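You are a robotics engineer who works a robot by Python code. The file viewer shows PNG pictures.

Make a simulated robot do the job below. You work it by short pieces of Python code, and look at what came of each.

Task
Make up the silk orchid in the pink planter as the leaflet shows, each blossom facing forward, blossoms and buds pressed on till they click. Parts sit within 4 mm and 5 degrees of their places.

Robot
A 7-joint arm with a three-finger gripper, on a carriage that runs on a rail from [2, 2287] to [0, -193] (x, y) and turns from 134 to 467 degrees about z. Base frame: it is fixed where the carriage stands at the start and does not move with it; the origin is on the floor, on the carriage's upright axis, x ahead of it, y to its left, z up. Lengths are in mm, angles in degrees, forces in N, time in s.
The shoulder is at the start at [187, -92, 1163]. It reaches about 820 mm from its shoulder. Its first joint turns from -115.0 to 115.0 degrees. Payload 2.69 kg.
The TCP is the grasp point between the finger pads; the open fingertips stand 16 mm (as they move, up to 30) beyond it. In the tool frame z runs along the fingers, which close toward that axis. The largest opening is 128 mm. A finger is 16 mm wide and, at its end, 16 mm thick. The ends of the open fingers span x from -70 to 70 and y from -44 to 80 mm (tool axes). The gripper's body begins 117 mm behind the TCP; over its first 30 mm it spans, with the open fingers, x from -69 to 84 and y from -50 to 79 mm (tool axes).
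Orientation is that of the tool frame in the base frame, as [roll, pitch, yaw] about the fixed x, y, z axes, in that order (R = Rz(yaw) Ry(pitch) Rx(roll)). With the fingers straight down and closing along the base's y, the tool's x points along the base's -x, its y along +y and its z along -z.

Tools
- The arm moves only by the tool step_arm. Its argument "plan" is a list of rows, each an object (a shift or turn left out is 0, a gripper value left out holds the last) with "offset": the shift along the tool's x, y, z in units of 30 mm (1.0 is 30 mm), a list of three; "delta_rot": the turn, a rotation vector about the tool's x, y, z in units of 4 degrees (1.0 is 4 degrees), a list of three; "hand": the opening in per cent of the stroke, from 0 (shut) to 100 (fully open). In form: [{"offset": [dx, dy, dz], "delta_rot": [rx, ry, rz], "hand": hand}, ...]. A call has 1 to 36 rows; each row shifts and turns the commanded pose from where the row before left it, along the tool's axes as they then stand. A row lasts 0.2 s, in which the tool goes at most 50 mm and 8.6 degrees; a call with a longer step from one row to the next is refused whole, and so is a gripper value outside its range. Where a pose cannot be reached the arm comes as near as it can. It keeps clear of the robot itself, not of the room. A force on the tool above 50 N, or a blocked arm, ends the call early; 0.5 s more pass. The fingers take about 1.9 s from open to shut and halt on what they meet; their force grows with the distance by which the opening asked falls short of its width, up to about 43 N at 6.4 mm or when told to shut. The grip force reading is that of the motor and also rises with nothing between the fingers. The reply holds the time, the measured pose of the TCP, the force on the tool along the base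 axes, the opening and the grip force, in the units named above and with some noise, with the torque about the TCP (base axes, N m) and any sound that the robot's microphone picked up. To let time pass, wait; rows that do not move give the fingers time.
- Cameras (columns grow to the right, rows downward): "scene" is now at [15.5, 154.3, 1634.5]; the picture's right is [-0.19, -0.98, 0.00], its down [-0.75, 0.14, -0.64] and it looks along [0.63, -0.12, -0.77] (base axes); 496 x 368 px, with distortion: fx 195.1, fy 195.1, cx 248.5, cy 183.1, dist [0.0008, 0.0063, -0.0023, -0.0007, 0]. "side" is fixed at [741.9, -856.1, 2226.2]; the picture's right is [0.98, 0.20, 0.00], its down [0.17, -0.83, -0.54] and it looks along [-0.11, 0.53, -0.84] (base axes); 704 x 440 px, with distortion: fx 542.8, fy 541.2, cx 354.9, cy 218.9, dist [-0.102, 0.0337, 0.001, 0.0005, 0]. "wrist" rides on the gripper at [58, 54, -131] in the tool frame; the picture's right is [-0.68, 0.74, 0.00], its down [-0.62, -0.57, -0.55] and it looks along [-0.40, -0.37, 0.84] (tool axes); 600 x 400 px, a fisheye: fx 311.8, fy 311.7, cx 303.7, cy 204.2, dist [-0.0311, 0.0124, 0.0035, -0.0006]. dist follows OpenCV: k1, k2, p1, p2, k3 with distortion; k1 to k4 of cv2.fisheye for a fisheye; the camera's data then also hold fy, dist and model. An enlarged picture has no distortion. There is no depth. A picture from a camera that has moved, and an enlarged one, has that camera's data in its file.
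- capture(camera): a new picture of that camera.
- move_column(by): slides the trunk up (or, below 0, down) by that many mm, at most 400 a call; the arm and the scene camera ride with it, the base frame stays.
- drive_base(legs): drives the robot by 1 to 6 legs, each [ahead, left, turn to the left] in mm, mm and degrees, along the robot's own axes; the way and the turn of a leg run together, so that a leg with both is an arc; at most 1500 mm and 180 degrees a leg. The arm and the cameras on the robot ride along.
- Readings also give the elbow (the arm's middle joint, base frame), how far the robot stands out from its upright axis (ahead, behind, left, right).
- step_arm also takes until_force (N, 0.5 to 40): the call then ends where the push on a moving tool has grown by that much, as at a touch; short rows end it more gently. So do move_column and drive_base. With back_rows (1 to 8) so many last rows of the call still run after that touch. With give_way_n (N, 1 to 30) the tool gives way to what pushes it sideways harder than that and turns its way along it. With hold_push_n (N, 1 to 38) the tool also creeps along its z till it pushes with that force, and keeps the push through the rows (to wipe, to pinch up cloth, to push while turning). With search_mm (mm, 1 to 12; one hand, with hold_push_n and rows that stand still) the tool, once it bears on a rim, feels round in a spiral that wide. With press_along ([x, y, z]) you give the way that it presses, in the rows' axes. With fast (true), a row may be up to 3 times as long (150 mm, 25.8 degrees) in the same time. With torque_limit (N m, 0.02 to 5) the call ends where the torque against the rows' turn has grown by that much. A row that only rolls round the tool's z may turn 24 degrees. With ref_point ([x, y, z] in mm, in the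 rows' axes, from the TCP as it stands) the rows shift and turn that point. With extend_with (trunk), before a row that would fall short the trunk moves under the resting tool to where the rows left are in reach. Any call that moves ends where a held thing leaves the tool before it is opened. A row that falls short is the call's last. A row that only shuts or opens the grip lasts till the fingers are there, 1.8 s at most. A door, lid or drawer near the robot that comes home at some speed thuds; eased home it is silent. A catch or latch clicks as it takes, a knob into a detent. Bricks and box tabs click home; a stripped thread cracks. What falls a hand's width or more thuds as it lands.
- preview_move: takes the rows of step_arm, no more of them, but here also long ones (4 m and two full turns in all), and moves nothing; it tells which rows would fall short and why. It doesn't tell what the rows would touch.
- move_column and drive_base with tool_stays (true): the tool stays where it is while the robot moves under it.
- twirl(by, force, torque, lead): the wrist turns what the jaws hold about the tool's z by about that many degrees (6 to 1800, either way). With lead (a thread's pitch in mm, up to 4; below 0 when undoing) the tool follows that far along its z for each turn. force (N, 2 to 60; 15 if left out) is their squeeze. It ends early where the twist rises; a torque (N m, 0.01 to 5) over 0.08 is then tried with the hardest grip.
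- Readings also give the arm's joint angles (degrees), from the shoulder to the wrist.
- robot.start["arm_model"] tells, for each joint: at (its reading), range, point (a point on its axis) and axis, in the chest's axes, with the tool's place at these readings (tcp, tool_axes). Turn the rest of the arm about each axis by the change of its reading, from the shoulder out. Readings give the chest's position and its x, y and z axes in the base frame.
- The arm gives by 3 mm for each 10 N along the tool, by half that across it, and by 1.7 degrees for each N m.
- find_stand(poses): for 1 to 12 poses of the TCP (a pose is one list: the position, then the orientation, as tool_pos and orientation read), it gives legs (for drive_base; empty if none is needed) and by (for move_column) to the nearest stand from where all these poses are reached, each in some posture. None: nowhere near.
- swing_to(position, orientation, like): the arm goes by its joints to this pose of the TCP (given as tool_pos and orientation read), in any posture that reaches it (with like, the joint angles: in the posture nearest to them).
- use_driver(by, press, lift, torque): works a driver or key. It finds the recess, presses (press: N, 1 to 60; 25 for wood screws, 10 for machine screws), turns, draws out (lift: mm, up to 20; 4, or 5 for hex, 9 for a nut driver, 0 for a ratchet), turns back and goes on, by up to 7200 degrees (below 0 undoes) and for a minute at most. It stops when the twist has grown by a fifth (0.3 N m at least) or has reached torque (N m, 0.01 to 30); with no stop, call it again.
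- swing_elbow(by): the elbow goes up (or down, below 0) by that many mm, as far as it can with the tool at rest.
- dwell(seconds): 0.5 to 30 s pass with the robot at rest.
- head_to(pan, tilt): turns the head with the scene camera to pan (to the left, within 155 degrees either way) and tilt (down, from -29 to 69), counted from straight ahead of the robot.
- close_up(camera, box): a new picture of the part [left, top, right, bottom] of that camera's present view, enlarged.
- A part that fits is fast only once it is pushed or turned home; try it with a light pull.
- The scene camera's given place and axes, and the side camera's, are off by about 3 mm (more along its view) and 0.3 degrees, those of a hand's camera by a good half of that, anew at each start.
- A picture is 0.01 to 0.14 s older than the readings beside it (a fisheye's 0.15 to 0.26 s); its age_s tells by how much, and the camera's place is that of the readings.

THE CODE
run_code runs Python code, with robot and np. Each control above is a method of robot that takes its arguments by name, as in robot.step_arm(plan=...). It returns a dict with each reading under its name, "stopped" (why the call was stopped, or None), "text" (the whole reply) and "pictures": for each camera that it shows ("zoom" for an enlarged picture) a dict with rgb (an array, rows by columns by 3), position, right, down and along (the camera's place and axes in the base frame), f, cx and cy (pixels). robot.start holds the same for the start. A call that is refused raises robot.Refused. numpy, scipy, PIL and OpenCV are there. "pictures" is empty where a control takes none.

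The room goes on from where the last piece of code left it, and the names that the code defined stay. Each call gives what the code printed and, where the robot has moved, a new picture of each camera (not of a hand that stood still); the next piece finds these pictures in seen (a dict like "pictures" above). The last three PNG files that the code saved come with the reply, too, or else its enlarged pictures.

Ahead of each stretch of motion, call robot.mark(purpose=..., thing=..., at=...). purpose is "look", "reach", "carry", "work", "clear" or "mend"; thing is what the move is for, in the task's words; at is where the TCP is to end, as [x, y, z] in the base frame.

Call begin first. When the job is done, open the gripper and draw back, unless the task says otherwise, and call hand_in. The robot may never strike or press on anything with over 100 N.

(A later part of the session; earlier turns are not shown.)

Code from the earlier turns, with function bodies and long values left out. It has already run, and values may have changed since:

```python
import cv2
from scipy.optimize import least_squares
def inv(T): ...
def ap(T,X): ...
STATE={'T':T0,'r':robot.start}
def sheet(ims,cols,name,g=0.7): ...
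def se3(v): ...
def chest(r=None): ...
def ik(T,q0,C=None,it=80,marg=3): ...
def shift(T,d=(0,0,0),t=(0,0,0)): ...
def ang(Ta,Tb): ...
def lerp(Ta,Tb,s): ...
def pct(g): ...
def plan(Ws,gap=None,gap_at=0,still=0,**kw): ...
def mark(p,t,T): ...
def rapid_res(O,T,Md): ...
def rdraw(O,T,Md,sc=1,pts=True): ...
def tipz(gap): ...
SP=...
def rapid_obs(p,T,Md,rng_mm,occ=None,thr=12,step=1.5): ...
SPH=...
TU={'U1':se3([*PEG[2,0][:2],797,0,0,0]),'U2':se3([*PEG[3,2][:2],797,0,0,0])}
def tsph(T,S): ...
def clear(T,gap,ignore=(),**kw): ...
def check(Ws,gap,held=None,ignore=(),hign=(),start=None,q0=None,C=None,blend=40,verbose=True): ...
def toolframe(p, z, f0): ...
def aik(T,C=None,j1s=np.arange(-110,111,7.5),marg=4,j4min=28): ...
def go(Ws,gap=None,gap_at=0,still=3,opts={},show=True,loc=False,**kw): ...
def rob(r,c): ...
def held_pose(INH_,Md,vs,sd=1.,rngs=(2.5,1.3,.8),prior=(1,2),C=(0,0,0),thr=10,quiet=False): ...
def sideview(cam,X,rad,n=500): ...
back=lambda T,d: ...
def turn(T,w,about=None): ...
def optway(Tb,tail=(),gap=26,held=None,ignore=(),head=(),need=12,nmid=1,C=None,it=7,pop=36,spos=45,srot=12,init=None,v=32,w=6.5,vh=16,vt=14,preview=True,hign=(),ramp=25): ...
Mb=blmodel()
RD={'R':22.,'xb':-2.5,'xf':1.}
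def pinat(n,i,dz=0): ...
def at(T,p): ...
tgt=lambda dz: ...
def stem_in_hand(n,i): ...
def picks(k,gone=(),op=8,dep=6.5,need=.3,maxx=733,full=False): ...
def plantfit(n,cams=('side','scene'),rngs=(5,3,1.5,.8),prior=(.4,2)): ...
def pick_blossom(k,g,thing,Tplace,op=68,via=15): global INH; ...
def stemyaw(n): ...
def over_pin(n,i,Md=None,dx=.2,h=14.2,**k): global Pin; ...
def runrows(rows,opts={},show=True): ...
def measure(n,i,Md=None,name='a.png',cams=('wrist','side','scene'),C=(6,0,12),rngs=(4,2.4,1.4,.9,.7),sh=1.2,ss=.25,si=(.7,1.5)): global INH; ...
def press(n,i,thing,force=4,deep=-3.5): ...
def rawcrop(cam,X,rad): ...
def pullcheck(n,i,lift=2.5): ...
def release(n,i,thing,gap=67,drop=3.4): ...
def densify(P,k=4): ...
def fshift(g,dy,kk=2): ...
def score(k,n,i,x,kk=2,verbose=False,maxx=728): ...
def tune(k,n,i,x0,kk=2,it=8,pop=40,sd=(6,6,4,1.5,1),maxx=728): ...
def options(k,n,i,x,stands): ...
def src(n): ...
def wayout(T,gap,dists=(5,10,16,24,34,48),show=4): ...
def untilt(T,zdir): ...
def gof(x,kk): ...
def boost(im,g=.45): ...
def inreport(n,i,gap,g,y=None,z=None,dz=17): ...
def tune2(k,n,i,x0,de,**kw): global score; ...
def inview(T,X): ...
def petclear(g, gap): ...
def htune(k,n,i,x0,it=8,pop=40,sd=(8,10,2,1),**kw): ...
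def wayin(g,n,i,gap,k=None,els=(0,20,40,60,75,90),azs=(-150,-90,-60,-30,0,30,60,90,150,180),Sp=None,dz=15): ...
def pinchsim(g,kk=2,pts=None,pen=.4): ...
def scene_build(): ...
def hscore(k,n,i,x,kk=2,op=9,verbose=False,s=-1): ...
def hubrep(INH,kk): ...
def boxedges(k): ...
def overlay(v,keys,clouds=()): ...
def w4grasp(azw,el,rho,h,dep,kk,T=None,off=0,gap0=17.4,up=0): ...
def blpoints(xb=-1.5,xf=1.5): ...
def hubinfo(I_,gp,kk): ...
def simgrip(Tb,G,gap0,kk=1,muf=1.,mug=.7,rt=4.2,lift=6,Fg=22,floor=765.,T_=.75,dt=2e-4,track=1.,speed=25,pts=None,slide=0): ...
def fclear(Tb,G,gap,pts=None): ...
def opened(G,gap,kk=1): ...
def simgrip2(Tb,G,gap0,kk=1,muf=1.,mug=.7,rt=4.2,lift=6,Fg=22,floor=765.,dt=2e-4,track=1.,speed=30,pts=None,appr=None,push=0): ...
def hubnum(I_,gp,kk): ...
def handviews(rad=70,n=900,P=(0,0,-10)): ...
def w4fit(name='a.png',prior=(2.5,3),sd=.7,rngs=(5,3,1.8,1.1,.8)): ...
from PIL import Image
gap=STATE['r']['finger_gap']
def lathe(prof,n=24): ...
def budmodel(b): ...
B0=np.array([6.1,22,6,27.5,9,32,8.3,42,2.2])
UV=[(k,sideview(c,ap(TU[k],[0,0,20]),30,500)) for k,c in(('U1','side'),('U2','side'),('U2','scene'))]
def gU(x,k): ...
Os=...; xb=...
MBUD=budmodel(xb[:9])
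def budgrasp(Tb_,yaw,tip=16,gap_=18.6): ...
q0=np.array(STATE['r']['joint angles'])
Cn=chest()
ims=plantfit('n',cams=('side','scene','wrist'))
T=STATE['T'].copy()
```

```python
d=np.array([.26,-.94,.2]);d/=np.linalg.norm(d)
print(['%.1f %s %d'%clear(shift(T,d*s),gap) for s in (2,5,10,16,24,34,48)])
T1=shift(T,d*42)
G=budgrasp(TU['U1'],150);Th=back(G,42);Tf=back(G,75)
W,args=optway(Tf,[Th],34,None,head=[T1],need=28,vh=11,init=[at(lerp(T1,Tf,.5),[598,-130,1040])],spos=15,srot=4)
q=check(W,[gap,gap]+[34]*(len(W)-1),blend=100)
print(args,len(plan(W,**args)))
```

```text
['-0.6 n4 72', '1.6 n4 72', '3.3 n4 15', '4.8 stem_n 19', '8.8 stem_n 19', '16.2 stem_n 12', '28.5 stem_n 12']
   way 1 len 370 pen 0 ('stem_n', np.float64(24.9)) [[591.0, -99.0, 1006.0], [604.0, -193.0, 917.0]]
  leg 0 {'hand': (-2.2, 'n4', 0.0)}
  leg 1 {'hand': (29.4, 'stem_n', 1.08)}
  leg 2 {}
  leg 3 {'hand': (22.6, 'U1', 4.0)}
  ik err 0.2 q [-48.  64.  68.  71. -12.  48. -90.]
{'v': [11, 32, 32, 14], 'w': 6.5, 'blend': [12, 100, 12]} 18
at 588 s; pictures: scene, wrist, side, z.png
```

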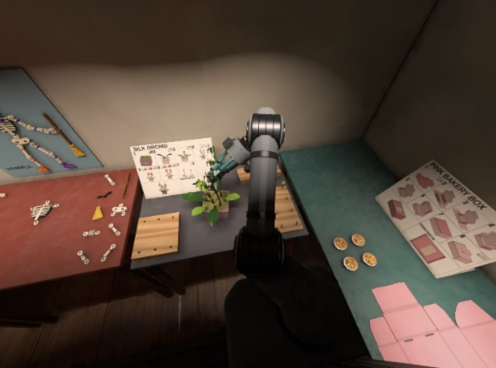

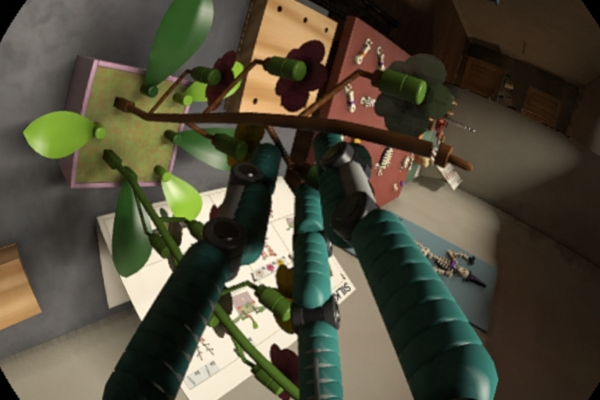

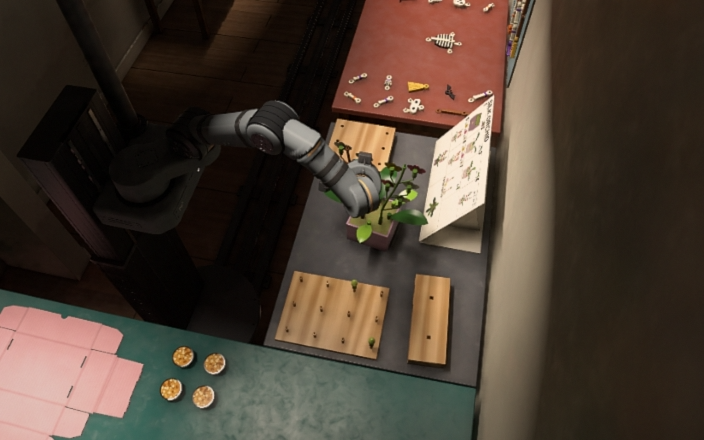

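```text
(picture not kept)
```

```python
mark('clear','white blossom',T1)
r=go([T1],v=8,still=0,opts={'until_force':4})
if not r['stopped']:
    mark('reach','bud',G)
    r=go(W[1:],gap=34,gap_at=.5,loc=True,v=[32,32,14],w=6.5,blend=[100,12])
    ims=plantfit('n');sheet(ims,4,'a.png')
```

```text
t 590.0 pos [592.2, -21.3, 1093.9] F [0.1, -0.2, -0.6] M [0.02, 0.0, 0.03] gap 23.6 gf 0.0 q [-32, 50, 54, 73, 11, 103, -128] 
   pose [ 590.01  -18.42 1092.39] err [-0.04  0.09  0.02] [-0.02 -0.    0.  ]
t 593.5 pos [604.9, -197.7, 886.0] F [-0.06, 0.01, 0.08] M [-0.01, -0.02, 0.04] gap 34.5 gf 0.1 q [-47, 64, 67, 72, -13, 47, -89] 
   off the aim by [ 1.19 -4.85  2.76]
   seen: shift [-0.62  1.33 -0.13] [0.14 0.21 0.09] sd [0.22 0.25 0.28] n 173 / 175 br:66 lr:13 sr:94
   pose [ 604.57 -196.5   886.62] err [ 0.58 -3.52  2.62] [-0.41 -0.13  0.05]
n foot-hole [  0.29  -0.86 -36.23] rot err [-1.42 -0.88  2.29]
   n 1 on pin [ 1.2 -0.6  1. ] rot to stem [ 0.1 -1.  -2.2] to planter [-1.   0.2  0.1] [31, 56]
   n 2 on pin [-0.6 -0.8  1. ] rot to stem [ 0.  -1.5 -2.4] to planter [-1.1 -0.3 -0.1] [103, 40]
   n 3 on pin [ 1.5 -0.7  0.8] rot to stem [ 0.5 -1.5 -1.8] to planter [-0.6 -0.2  0.5] [86, 70]
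   n 5 on pin [ 1.3 -0.9  0.9] rot to stem [-0.2 -1.1 -1.9] to planter [-1.3  0.1  0.4] [100, 78]
   n 4 on pin [-1.  -0.8  1. ] rot to stem [-0.  -1.3 -2.7] to planter [-1.2 -0.1 -0.4] [107, 63]
at 594 s; pictures: scene, wrist, side, z.png, a.png
```

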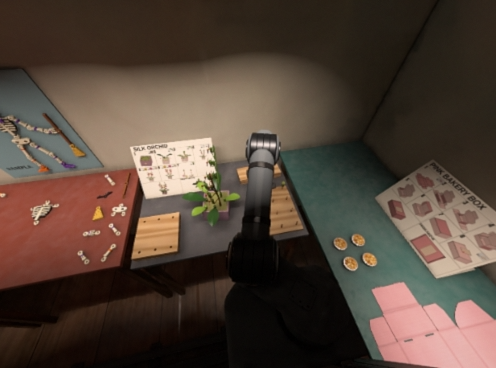

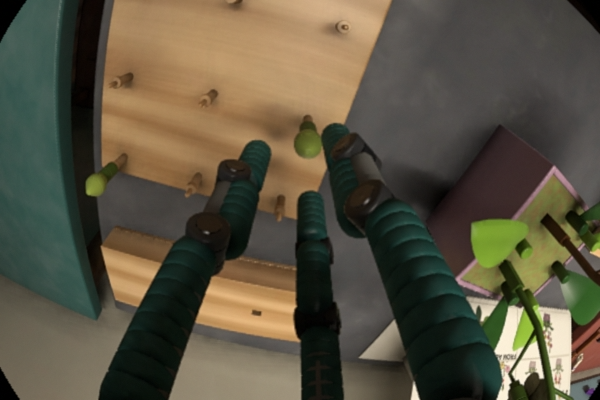

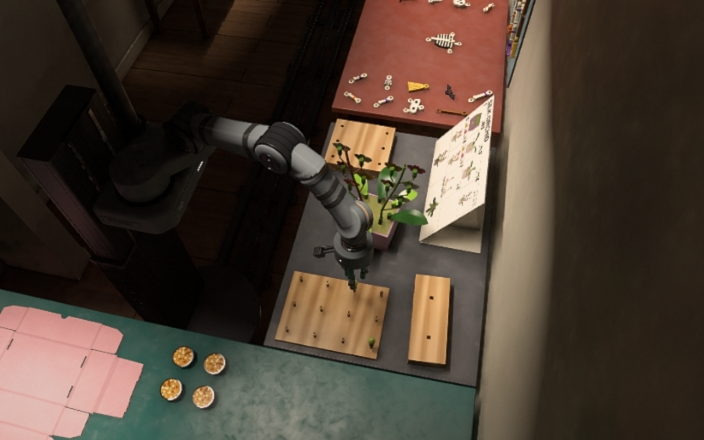

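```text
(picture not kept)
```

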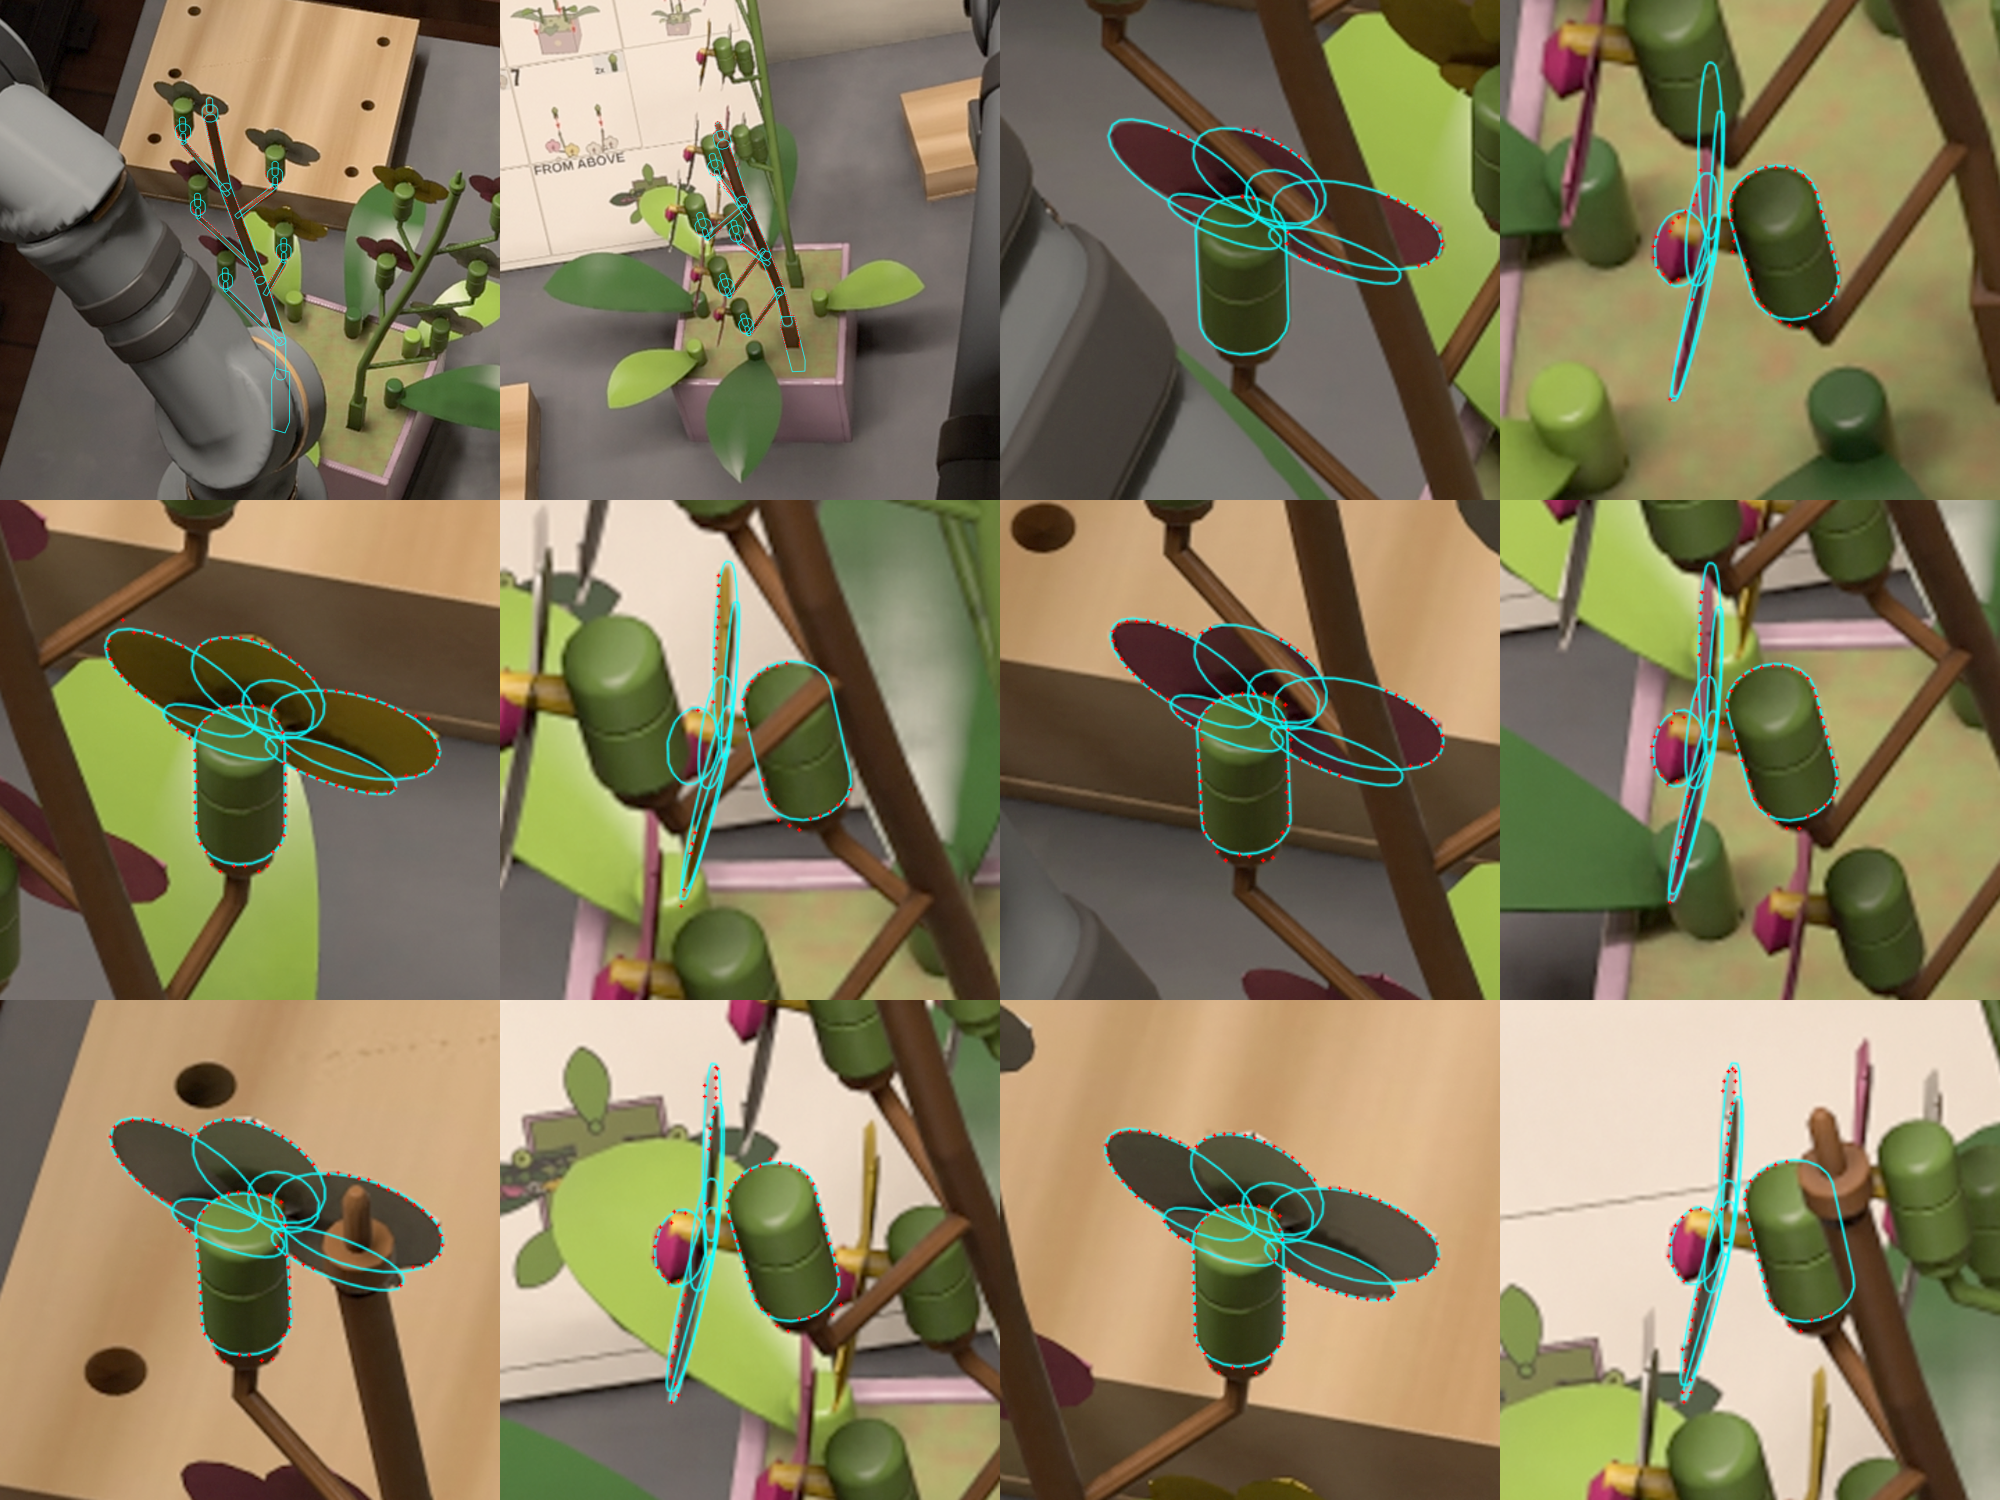

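```python
def budviews(T,cams=('wrist','side','scene'),rad=32):
    vs=[sideview(c,ap(T,[0,0,20]),rad,500 if c=='wrist' else 400) for c in cams];return [v for v in vs if v is not None]
def budfit(k,cams=('wrist','side'),rngs=(3,1.8,1.1,.8),prior=(1.,1.5),sd=.6):
    vs=budviews(TU[k],cams);I1,ims=held_pose(inv(STATE['T'])@TU[k],MBUD,vs,C=[0,0,5],rngs=rngs,prior=prior,sd=sd,thr=6)
    T_=STATE['T']@I1;print('   bud',T_[:3,3].round(2),'axis',T_[:3,2].round(3),'moved',(ap(T_,[0,0,30])-ap(TU[k],[0,0,30])).round(2));TU[k]=T_;scene_build();return [cv2.resize(i,(500,500)) for i in ims]
ims=budfit('U1')
r=robot.close_up(camera='scene',box=[130,135,220,200])
p=r['pictures']['zoom']['rgb'];print(p.shape)
Image.fromarray(p).save('b.png')
sheet(ims,2,'a.png')
```

```text
held: in hand [ 0.2   0.11  0.58 -0.06  0.18 -0.03] hand [ 0.29  0.06  0.09  0.01  0.02 -0.  ] sd [0.24 0.13 0.66 0.3  0.36 1.43 0.32 0.41 0.56] med 0.37 75
   bud [ 603.99 -193.04  797.51] axis [0. 0. 1.] moved [ 0.08 -0.1   0.49]
(369, 496, 3)
at 594 s; pictures: b.png, a.png
```

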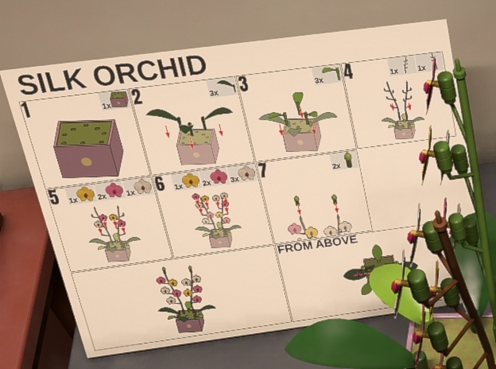

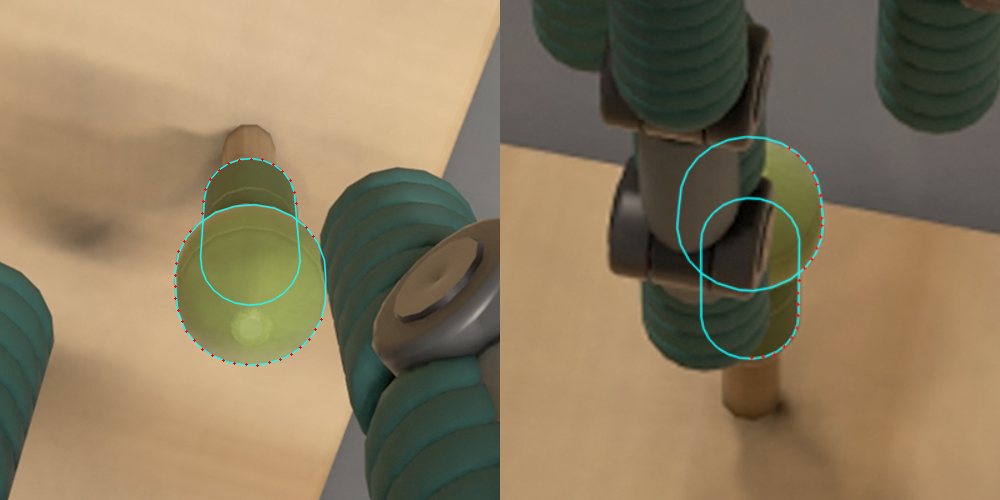

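```python
TU['U1'][2,3]=797.3
G=budgrasp(TU['U1'],150)
check([back(G,25),G],34.5,ignore=('U1',),blend=8)
mark('reach','bud',G)
r=go([back(G,25),G],v=12,blend=8,still=2,opts={'until_force':4})
if not r['stopped']:
    ims=budfit('U1',prior=(.3,.5),sd=1.);rel=inv(STATE['T'])@TU['U1'];print(ap(rel,[0,0,30]).round(2),rel[:3,2].round(3));sheet(ims,2,'a.png')
```

```text
leg 0 {'hand': (39.9, 'peg20', 0.7)}
  leg 1 {'hand': (17.4, 'peg20', 2.0)}
  ik err 0.1 q [-46.  62.  74.  69. -11.  43. -88.]
t 596.0 pos [605.6, -195.4, 841.2] F [0.05, 0.17, -0.08] M [-0.06, 0.02, 0.05] gap 34.5 gf 0.0 q [-45, 61, 74, 69, -12, 43, -88] 
   pose [ 604.14 -193.09  842.24] err [ 0.02 -0.07 -0.04] [-0.01  0.01 -0.  ]
   held: in hand [-0.09  0.25 -0.02  0.03 -0.19  0.02] hand [ 0.1  -0.18  0.09  0.    0.    0.  ] sd [0.15 0.1  0.26 0.26 0.31 0.5  0.58 0.44 0.93] med 0.36 69
   bud [ 604.03 -192.96  797.19] axis [-0. -0.  1.] moved [-0.06  0.07 -0.11]
[-0.17  0.32 14.95] [ 0.  0. -1.]
at 596 s; pictures: scene, wrist, side, z.png, a.png
```

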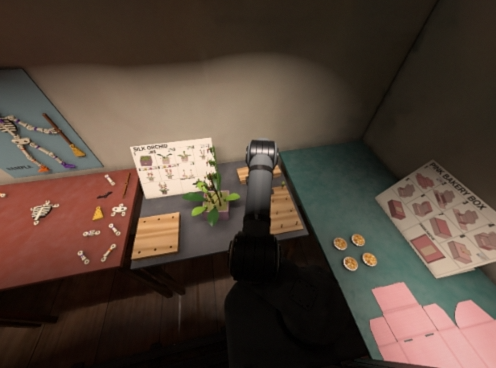

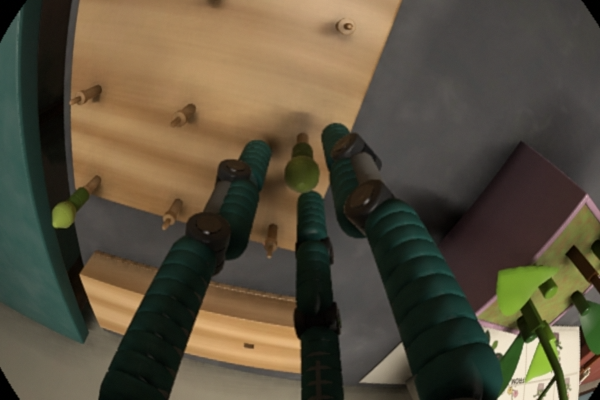

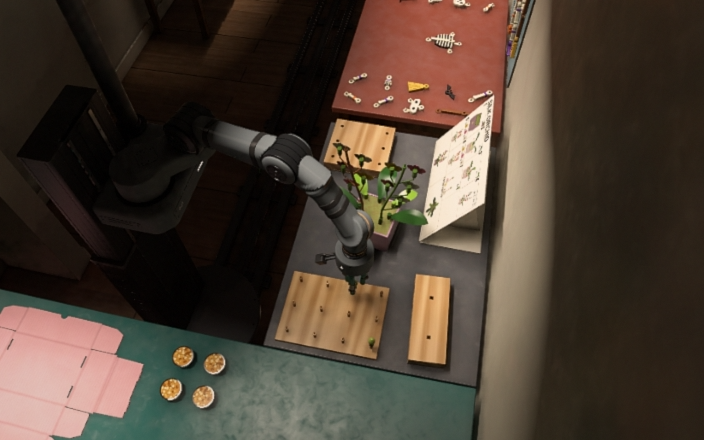

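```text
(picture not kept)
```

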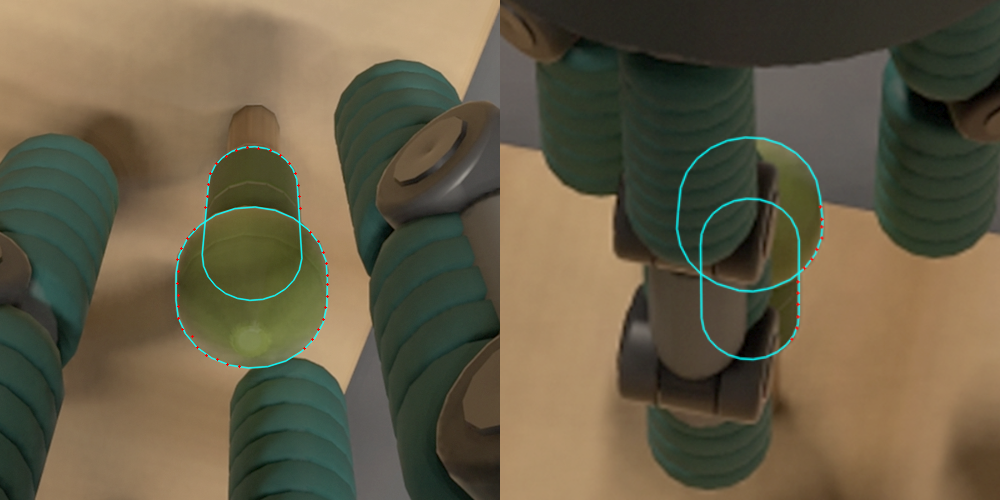

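```python
r=runrows([{'hand':pct(23)},{'hand':pct(13)},{'offset':[0,0,0]},{'offset':[0,0,0]}])
gap=r['finger_gap']
ims=budfit('U1',prior=(.4,1),sd=.5);INH=inv(STATE['T'])@TU['U1'];print(ap(INH,[0,0,30]).round(2),INH[:3,2].round(3));sheet(ims,2,'a.png')
P6=pinat('n',6);print(P6)
q0=np.array(STATE['r']['joint angles'])
for yaw in range(-60,61,20):
    Tp=P6@se3([0,0,14,0,0,0])@inv(INH);Tp=turn(Tp,[0,0,0])
    Tb_=budgrasp(shift(P6,P6[:3,2]*14),150+yaw);q,e=ik(Tb_,q0,it=200);print(yaw,q.round(),round(e,1),'%.1f %s'%clear(Tb_,gap)[:2],'%.1f %s'%clear(budgrasp(P6,150+yaw),gap)[:2],'%.1f %s'%clear(budgrasp(P6,150+yaw),30)[:2],(ap(Tb_,[58,54,-131])-Tb_[:3,3]).round())
```

```text
t 597.5 pos [605.7, -195.4, 841.2] F [-0.15, -0.03, 0.02] M [0.01, 0.0, 0.03] gap 18.6 gf 24.6 q [-45, 61, 74, 69, -12, 43, -88] 
   held: in hand [ 0.27 -0.24  0.13  0.19 -0.09 -0.01] hand [ 0.03  0.09 -0.02 -0.    0.   -0.  ] sd [0.19 0.13 0.35 0.51 0.5  1.   0.46 0.35 0.49] med 0.42 33
   bud [ 604.22 -193.17  797.34] axis [-0. -0.  1.] moved [ 0.15 -0.31  0.15]
[-0.01 -0.04 14.82] [ 0.01  0.   -1.  ]
[[   0.17   -0.98   -0.02  536.79]
 [   0.98    0.17    0.02   29.19]
 [  -0.02   -0.02    1.   1140.8 ]
 [   0.      0.      0.      1.  ]]
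-60 [-63.  53.  29.  68. -32.  99. -20.] 0.0 21.8 stem_n 10.9 stem_n 15.4 stem_n [-60.  57. 129.]
-40 [-62.  51.  28.  69. -32.  98. -40.] 0.1 21.8 stem_n 10.9 stem_n 15.4 stem_n [-75.  34. 129.]
-20 [-61.  49.  28.  70. -31.  97. -59.] 0.1 21.8 stem_n 10.9 stem_n 15.4 stem_n [-81.   7. 130.]
0 [-59.  48.  27.  72. -31.  97. -78.] 0.1 21.8 stem_n 10.9 stem_n 15.4 stem_n [-78. -20. 130.]
20 [-58.  46.  26.  73. -31.  96. -98.] 0.1 21.8 stem_n 10.9 stem_n 15.4 stem_n [-65. -45. 131.]
40 [ -56.   44.   26.   74.  -30.   96. -117.] 0.1 21.8 stem_n 10.9 stem_n 15.4 stem_n [-45. -63. 132.]
60 [ -55.   42.   25.   75.  -30.   95. -136.] 0.1 21.8 stem_n 10.9 stem_n 15.4 stem_n [-20. -74. 133.]
at 598 s; pictures: scene, wrist, side, z.png, a.png
```

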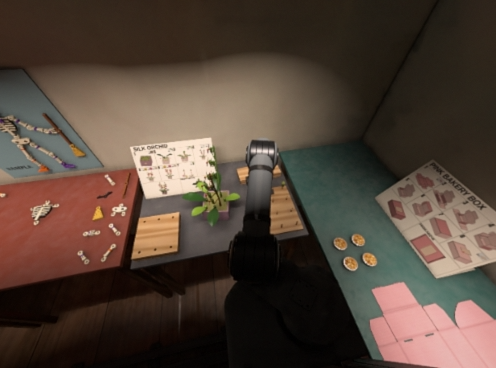

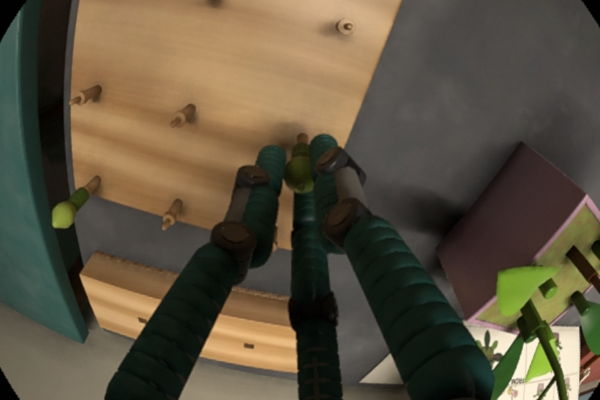

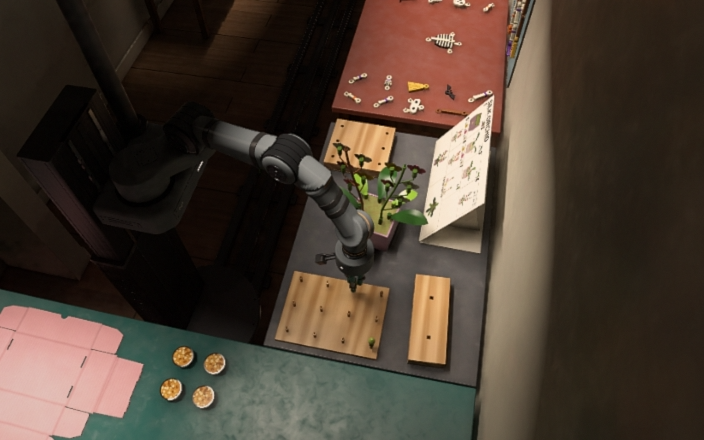

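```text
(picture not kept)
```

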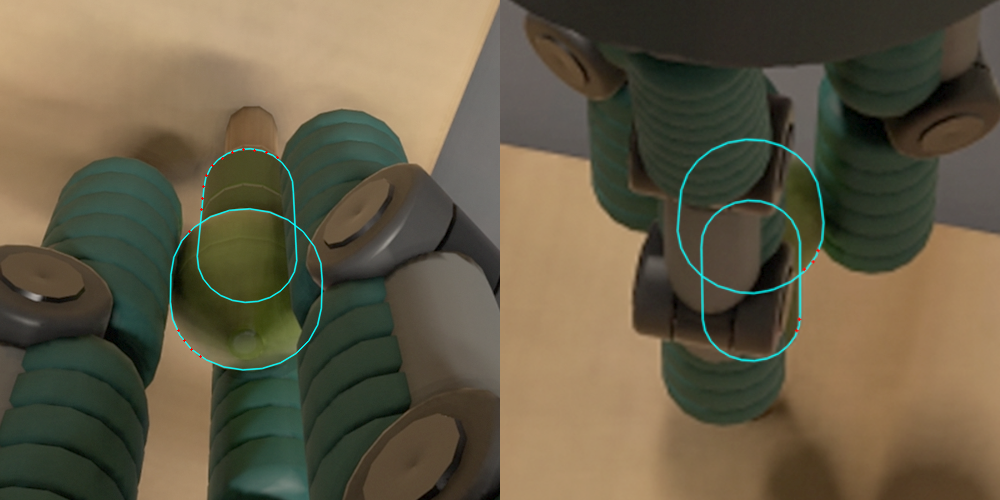

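```python
def yawto(INH_,P,yaw):
    Tw=budgrasp(P,yaw);R=inv(P)@Tw@INH_;a=np.degrees(np.arctan2(R[1,0],R[0,0]));return INH_@se3([0,0,0,0,0,-a])
INH=yawto(INH,P6,114);g=inv(INH);del TU['U1'];scene_build();held=tsph(INH,SPH['bud'])
Pin=P6.copy();print(ang(tgt(0),budgrasp(P6,114)))
T1=shift(STATE['T'],[0,0,20]);Te=tgt(26);Tf=shift(tgt(48),[4,-18,0])
W,args=optway(Tf,[Te],gap,held,head=[T1],need=30,vh=9,v=38,init=[at(lerp(T1,Tf,.6),[568,-120,1130])],spos=15,srot=1,hign=('peg20',))
q=check(W,gap,held,blend=100);print(len(plan(W,**args)))
```

```text
0.3868144204707191
   way 1 len 518 pen 0 ('stem_n', np.float64(29.2)) [[562.0, -86.0, 1115.0], [539.0, 13.0, 1234.0]]
  leg 0 {'hand': (11.1, 'peg20', 0.0), 'held': (-7.5, 'peg20', 0.0)}
  leg 1 {'hand': (37.3, 'peg20', 1.04), 'held': (19.3, 'peg20', 1.04)}
  leg 2 {'hand': (29.2, 'stem_n', 2.7), 'held': (32.7, 'stem_n', 2.86)}
  leg 3 {'hand': (32.5, 'stem_n', 4.0), 'held': (12.8, 'stem_n', 4.0)}
  ik err 0.1 q [-60.  49.  28.  67. -33. 102. -45.]
18
at 598 s; pictures: scene, wrist, side, z.png
```

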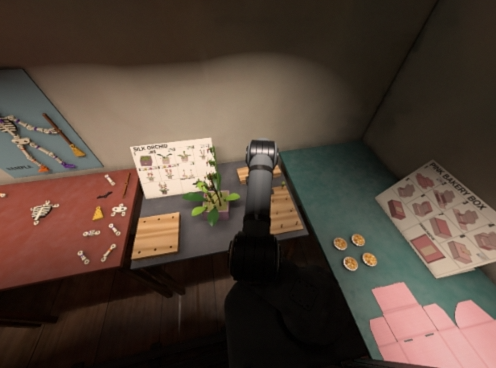

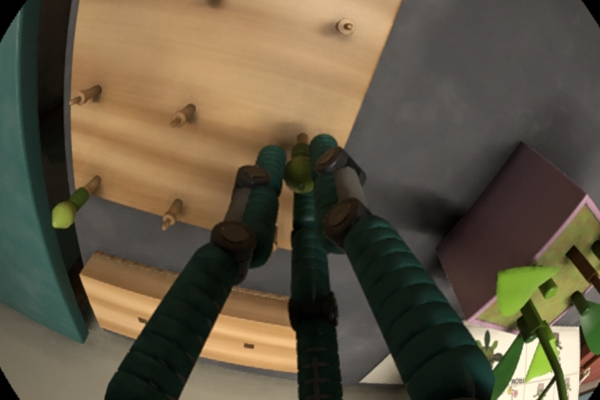

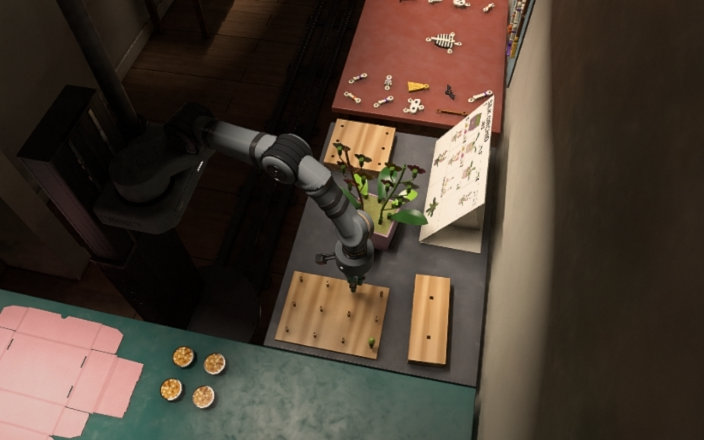

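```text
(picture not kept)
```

```python
W[0]=shift(STATE['T'],[0,0,28])
mark('carry','bud',tgt(0))
r=go(W,loc=True,**args);print(r['finger_gap'],r['gripper_force'])
BK=dict(C=(0,0,28),si=(.35,1.2))
Pin=measure('n',6,Md=MBUD,**BK)
print(ap(INH,[0,0,30]).round(2),INH[:3,2].round(3))
```

```text
t 602.0 pos [536.9, 31.8, 1213.1] F [0.1, -0.2, 0.08] M [0.0, -0.01, -0.01] gap 18.6 gf 25.2 q [-60, 48, 28, 67, -33, 102, -45] 
   seen: shift [ 0.04  1.23 -0.57] [0.17 0.03 0.06] sd [0.55 0.36 0.19] n 389 / 395 br:161 lr:107 lr1:24 lr2:24 lr3:24 sr:49
   pose [ 535.99   32.3  1211.25] err [ 0.25  1.35 -0.34] [0.22 0.06 0.06]
18.6 25.2
   hand [ 0.2   0.32 -0.06 -0.1   0.13 -0.07] in hand [-0.   -0.01  0.04  0.07 -0.17 -0.05]
n foot-hole [  0.2   -1.03 -36.33] rot err [-1.42 -0.85  2.01]
   pin alone [-0.15  0.17  0.21] [14, 25, 0]
   hub - pin [ 1.55  0.43 25.66] rot [ 0.3 -0.4  0.1]
[-0.01 -0.06 14.78] [ 0.01 -0.   -1.  ]
at 602 s; pictures: scene, wrist, side, z.png, a.png
```

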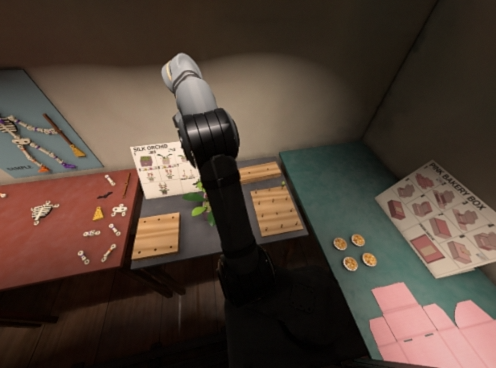

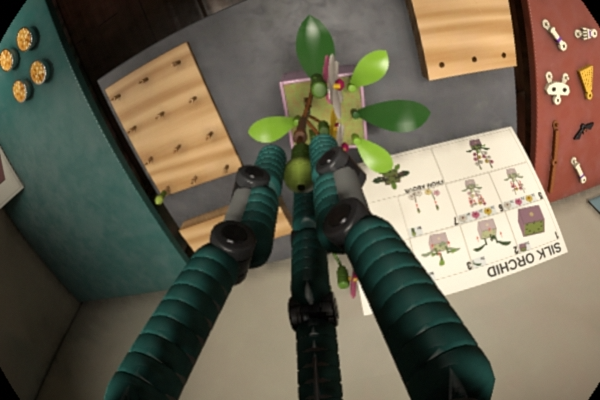

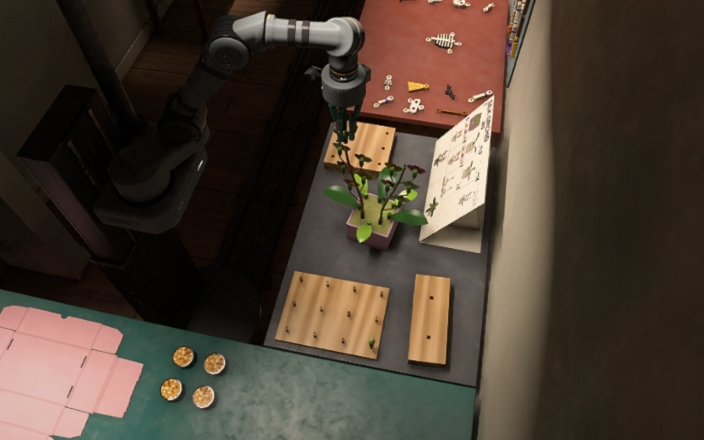

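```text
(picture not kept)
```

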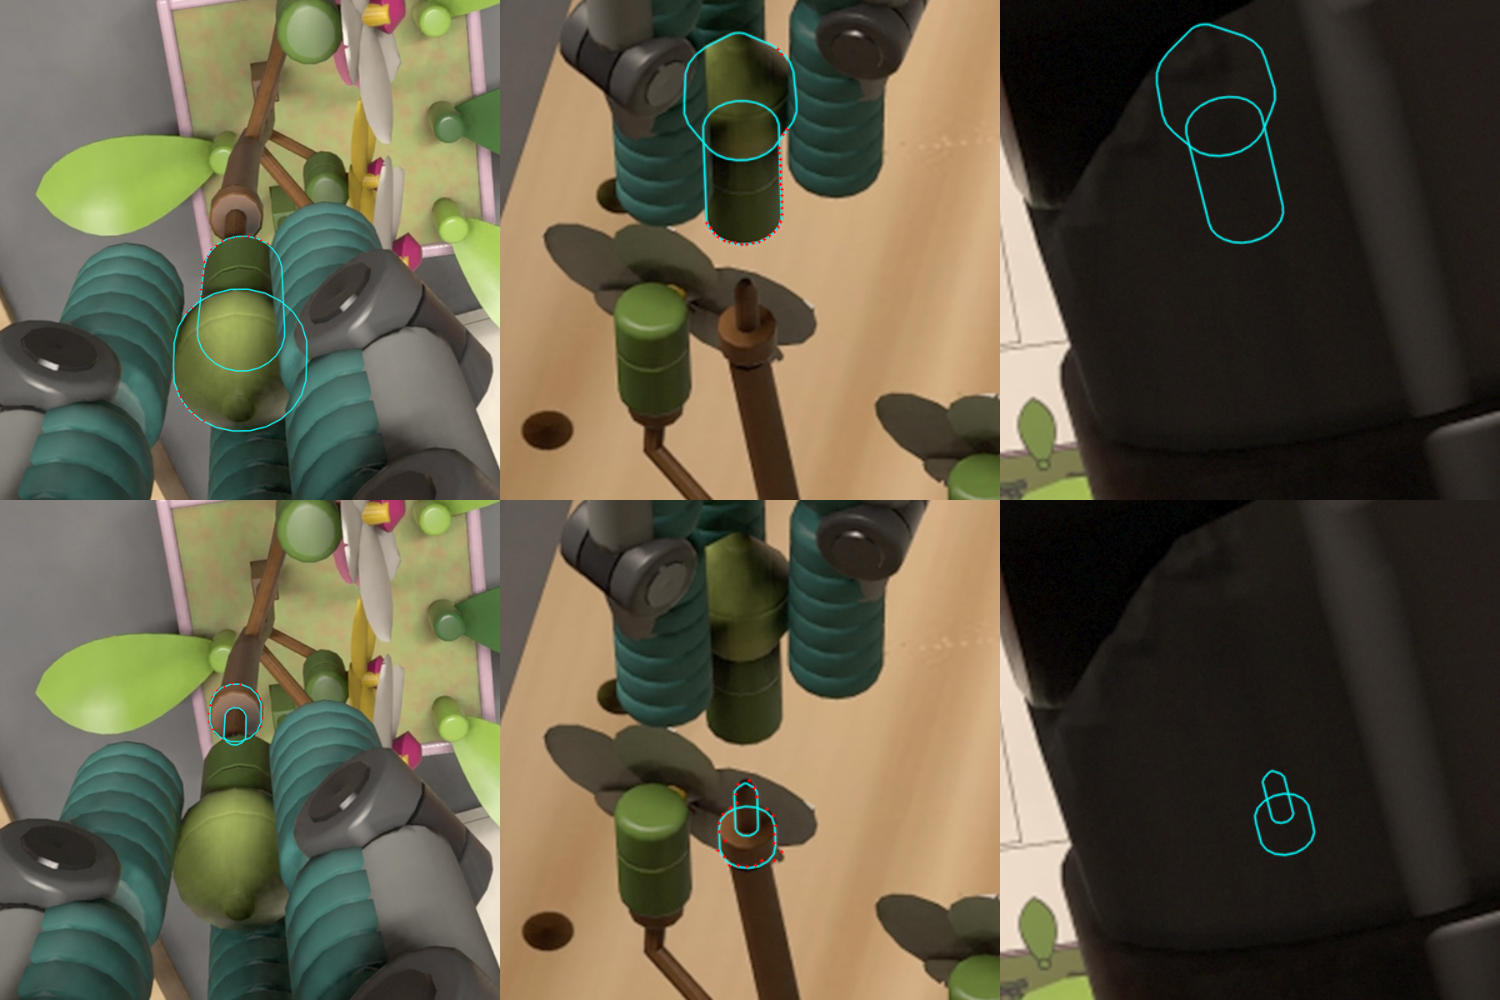

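```python
over_pin('n',6,MBUD,dx=0,h=14.2,cams=('wrist','side'),**BK)
rel=inv(Pin)@STATE['T']@INH;print(rel[:3,3].round(2))
```

```text
hand [-0.31 -0.87 -0.04  0.11  0.03 -0.06] in hand [-0.03  0.04 -0.04 -0.03  0.11  0.07]
n foot-hole [  0.14  -1.05 -36.41] rot err [-1.37 -0.84  1.82]
   pin alone [-0.12  0.08  0.18] [10, 19]
   hub - pin [-0.47 -0.7  14.23] rot [-0.1  0.3  1.1]
   pin now - before [ 0.08 -0.23 -0.09]
[-0.48 -0.69 14.23]
at 604 s; pictures: scene, wrist, side, z.png, a.png
```

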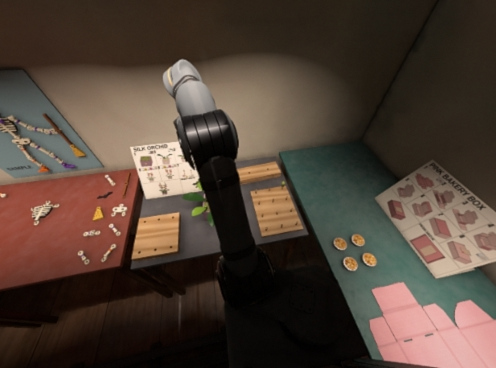

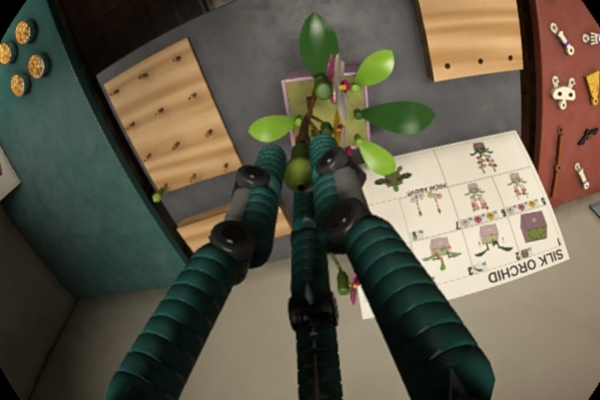

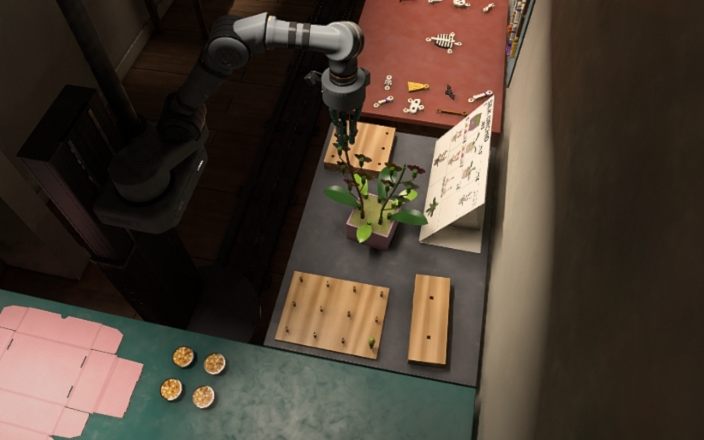

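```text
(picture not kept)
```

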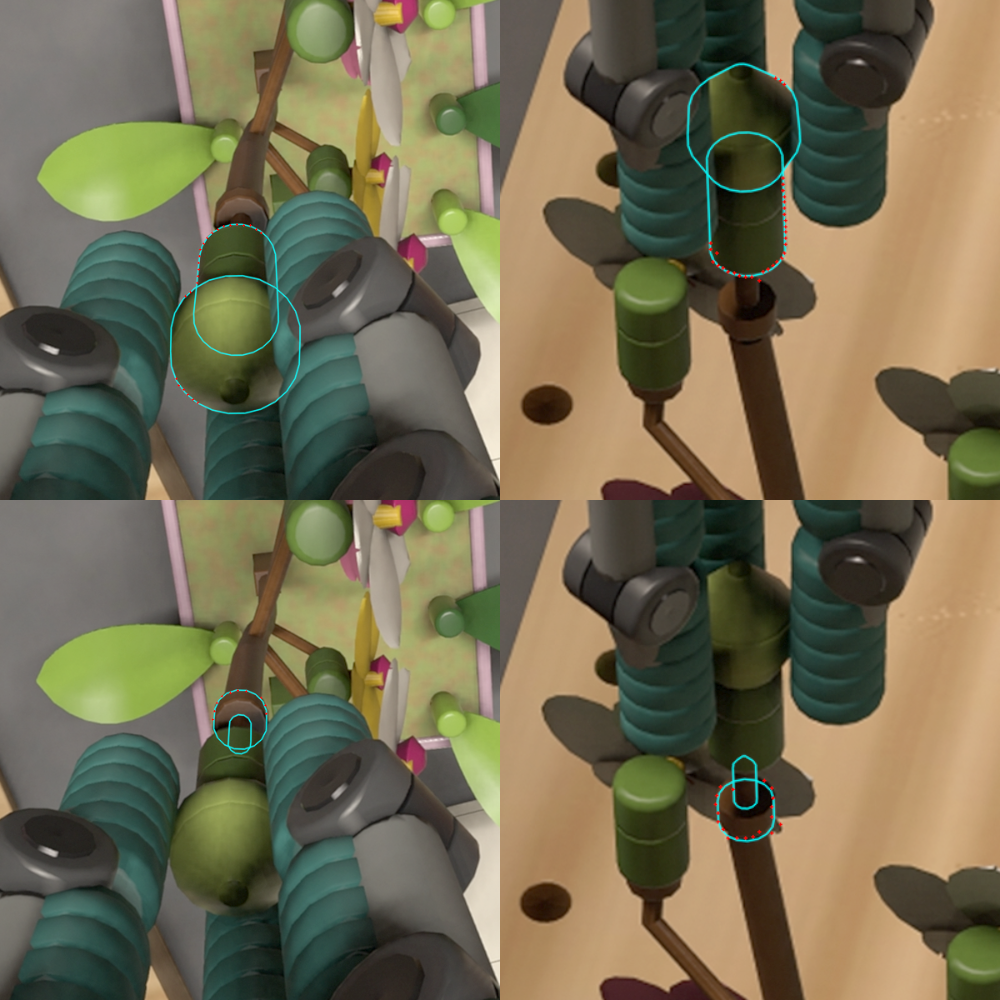

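```python
if press('n',6,'bud'): pullcheck('n',6)
```

```text
t 607.2 pos [537.9, 29.4, 1184.8] F [-0.6, 0.4, 1.7] M [0.04, 0.04, 0.0] gap 18.6 gf 24.5 q [-64, 53, 30, 70, -31, 96, -44] {'heard': 'snap'}
STOPPED stopped in row 15: the force on the tool changed by as much as was ask
   hub - pin [-0.06 -0.08  0.26] rot [-0.  0. -0.]
   heard ['snap']
t 608.9 pos [538.1, 29.2, 1187.9] F [-0.48, 0.12, -0.69] M [0.04, 0.1, -0.04] gap 18.6 gf 24.8 q [-64, 53, 30, 70, -31, 96, -44] 
   pull ['mean force: [-0.48, 0.12, -0.69]']
at 609 s; pictures: scene, wrist, side, z.png, a.png
```

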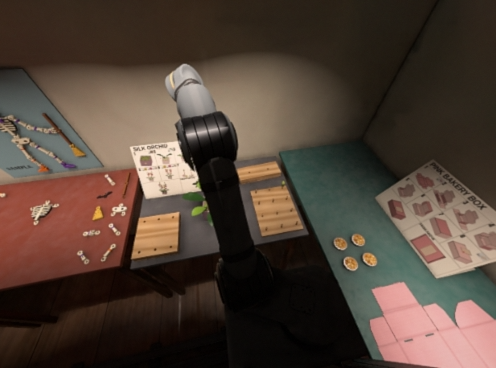

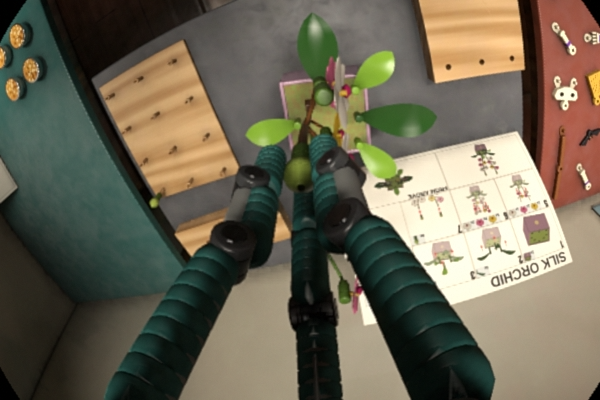

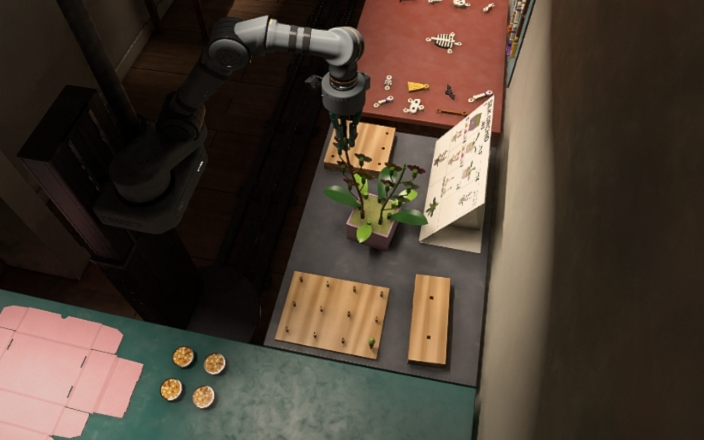

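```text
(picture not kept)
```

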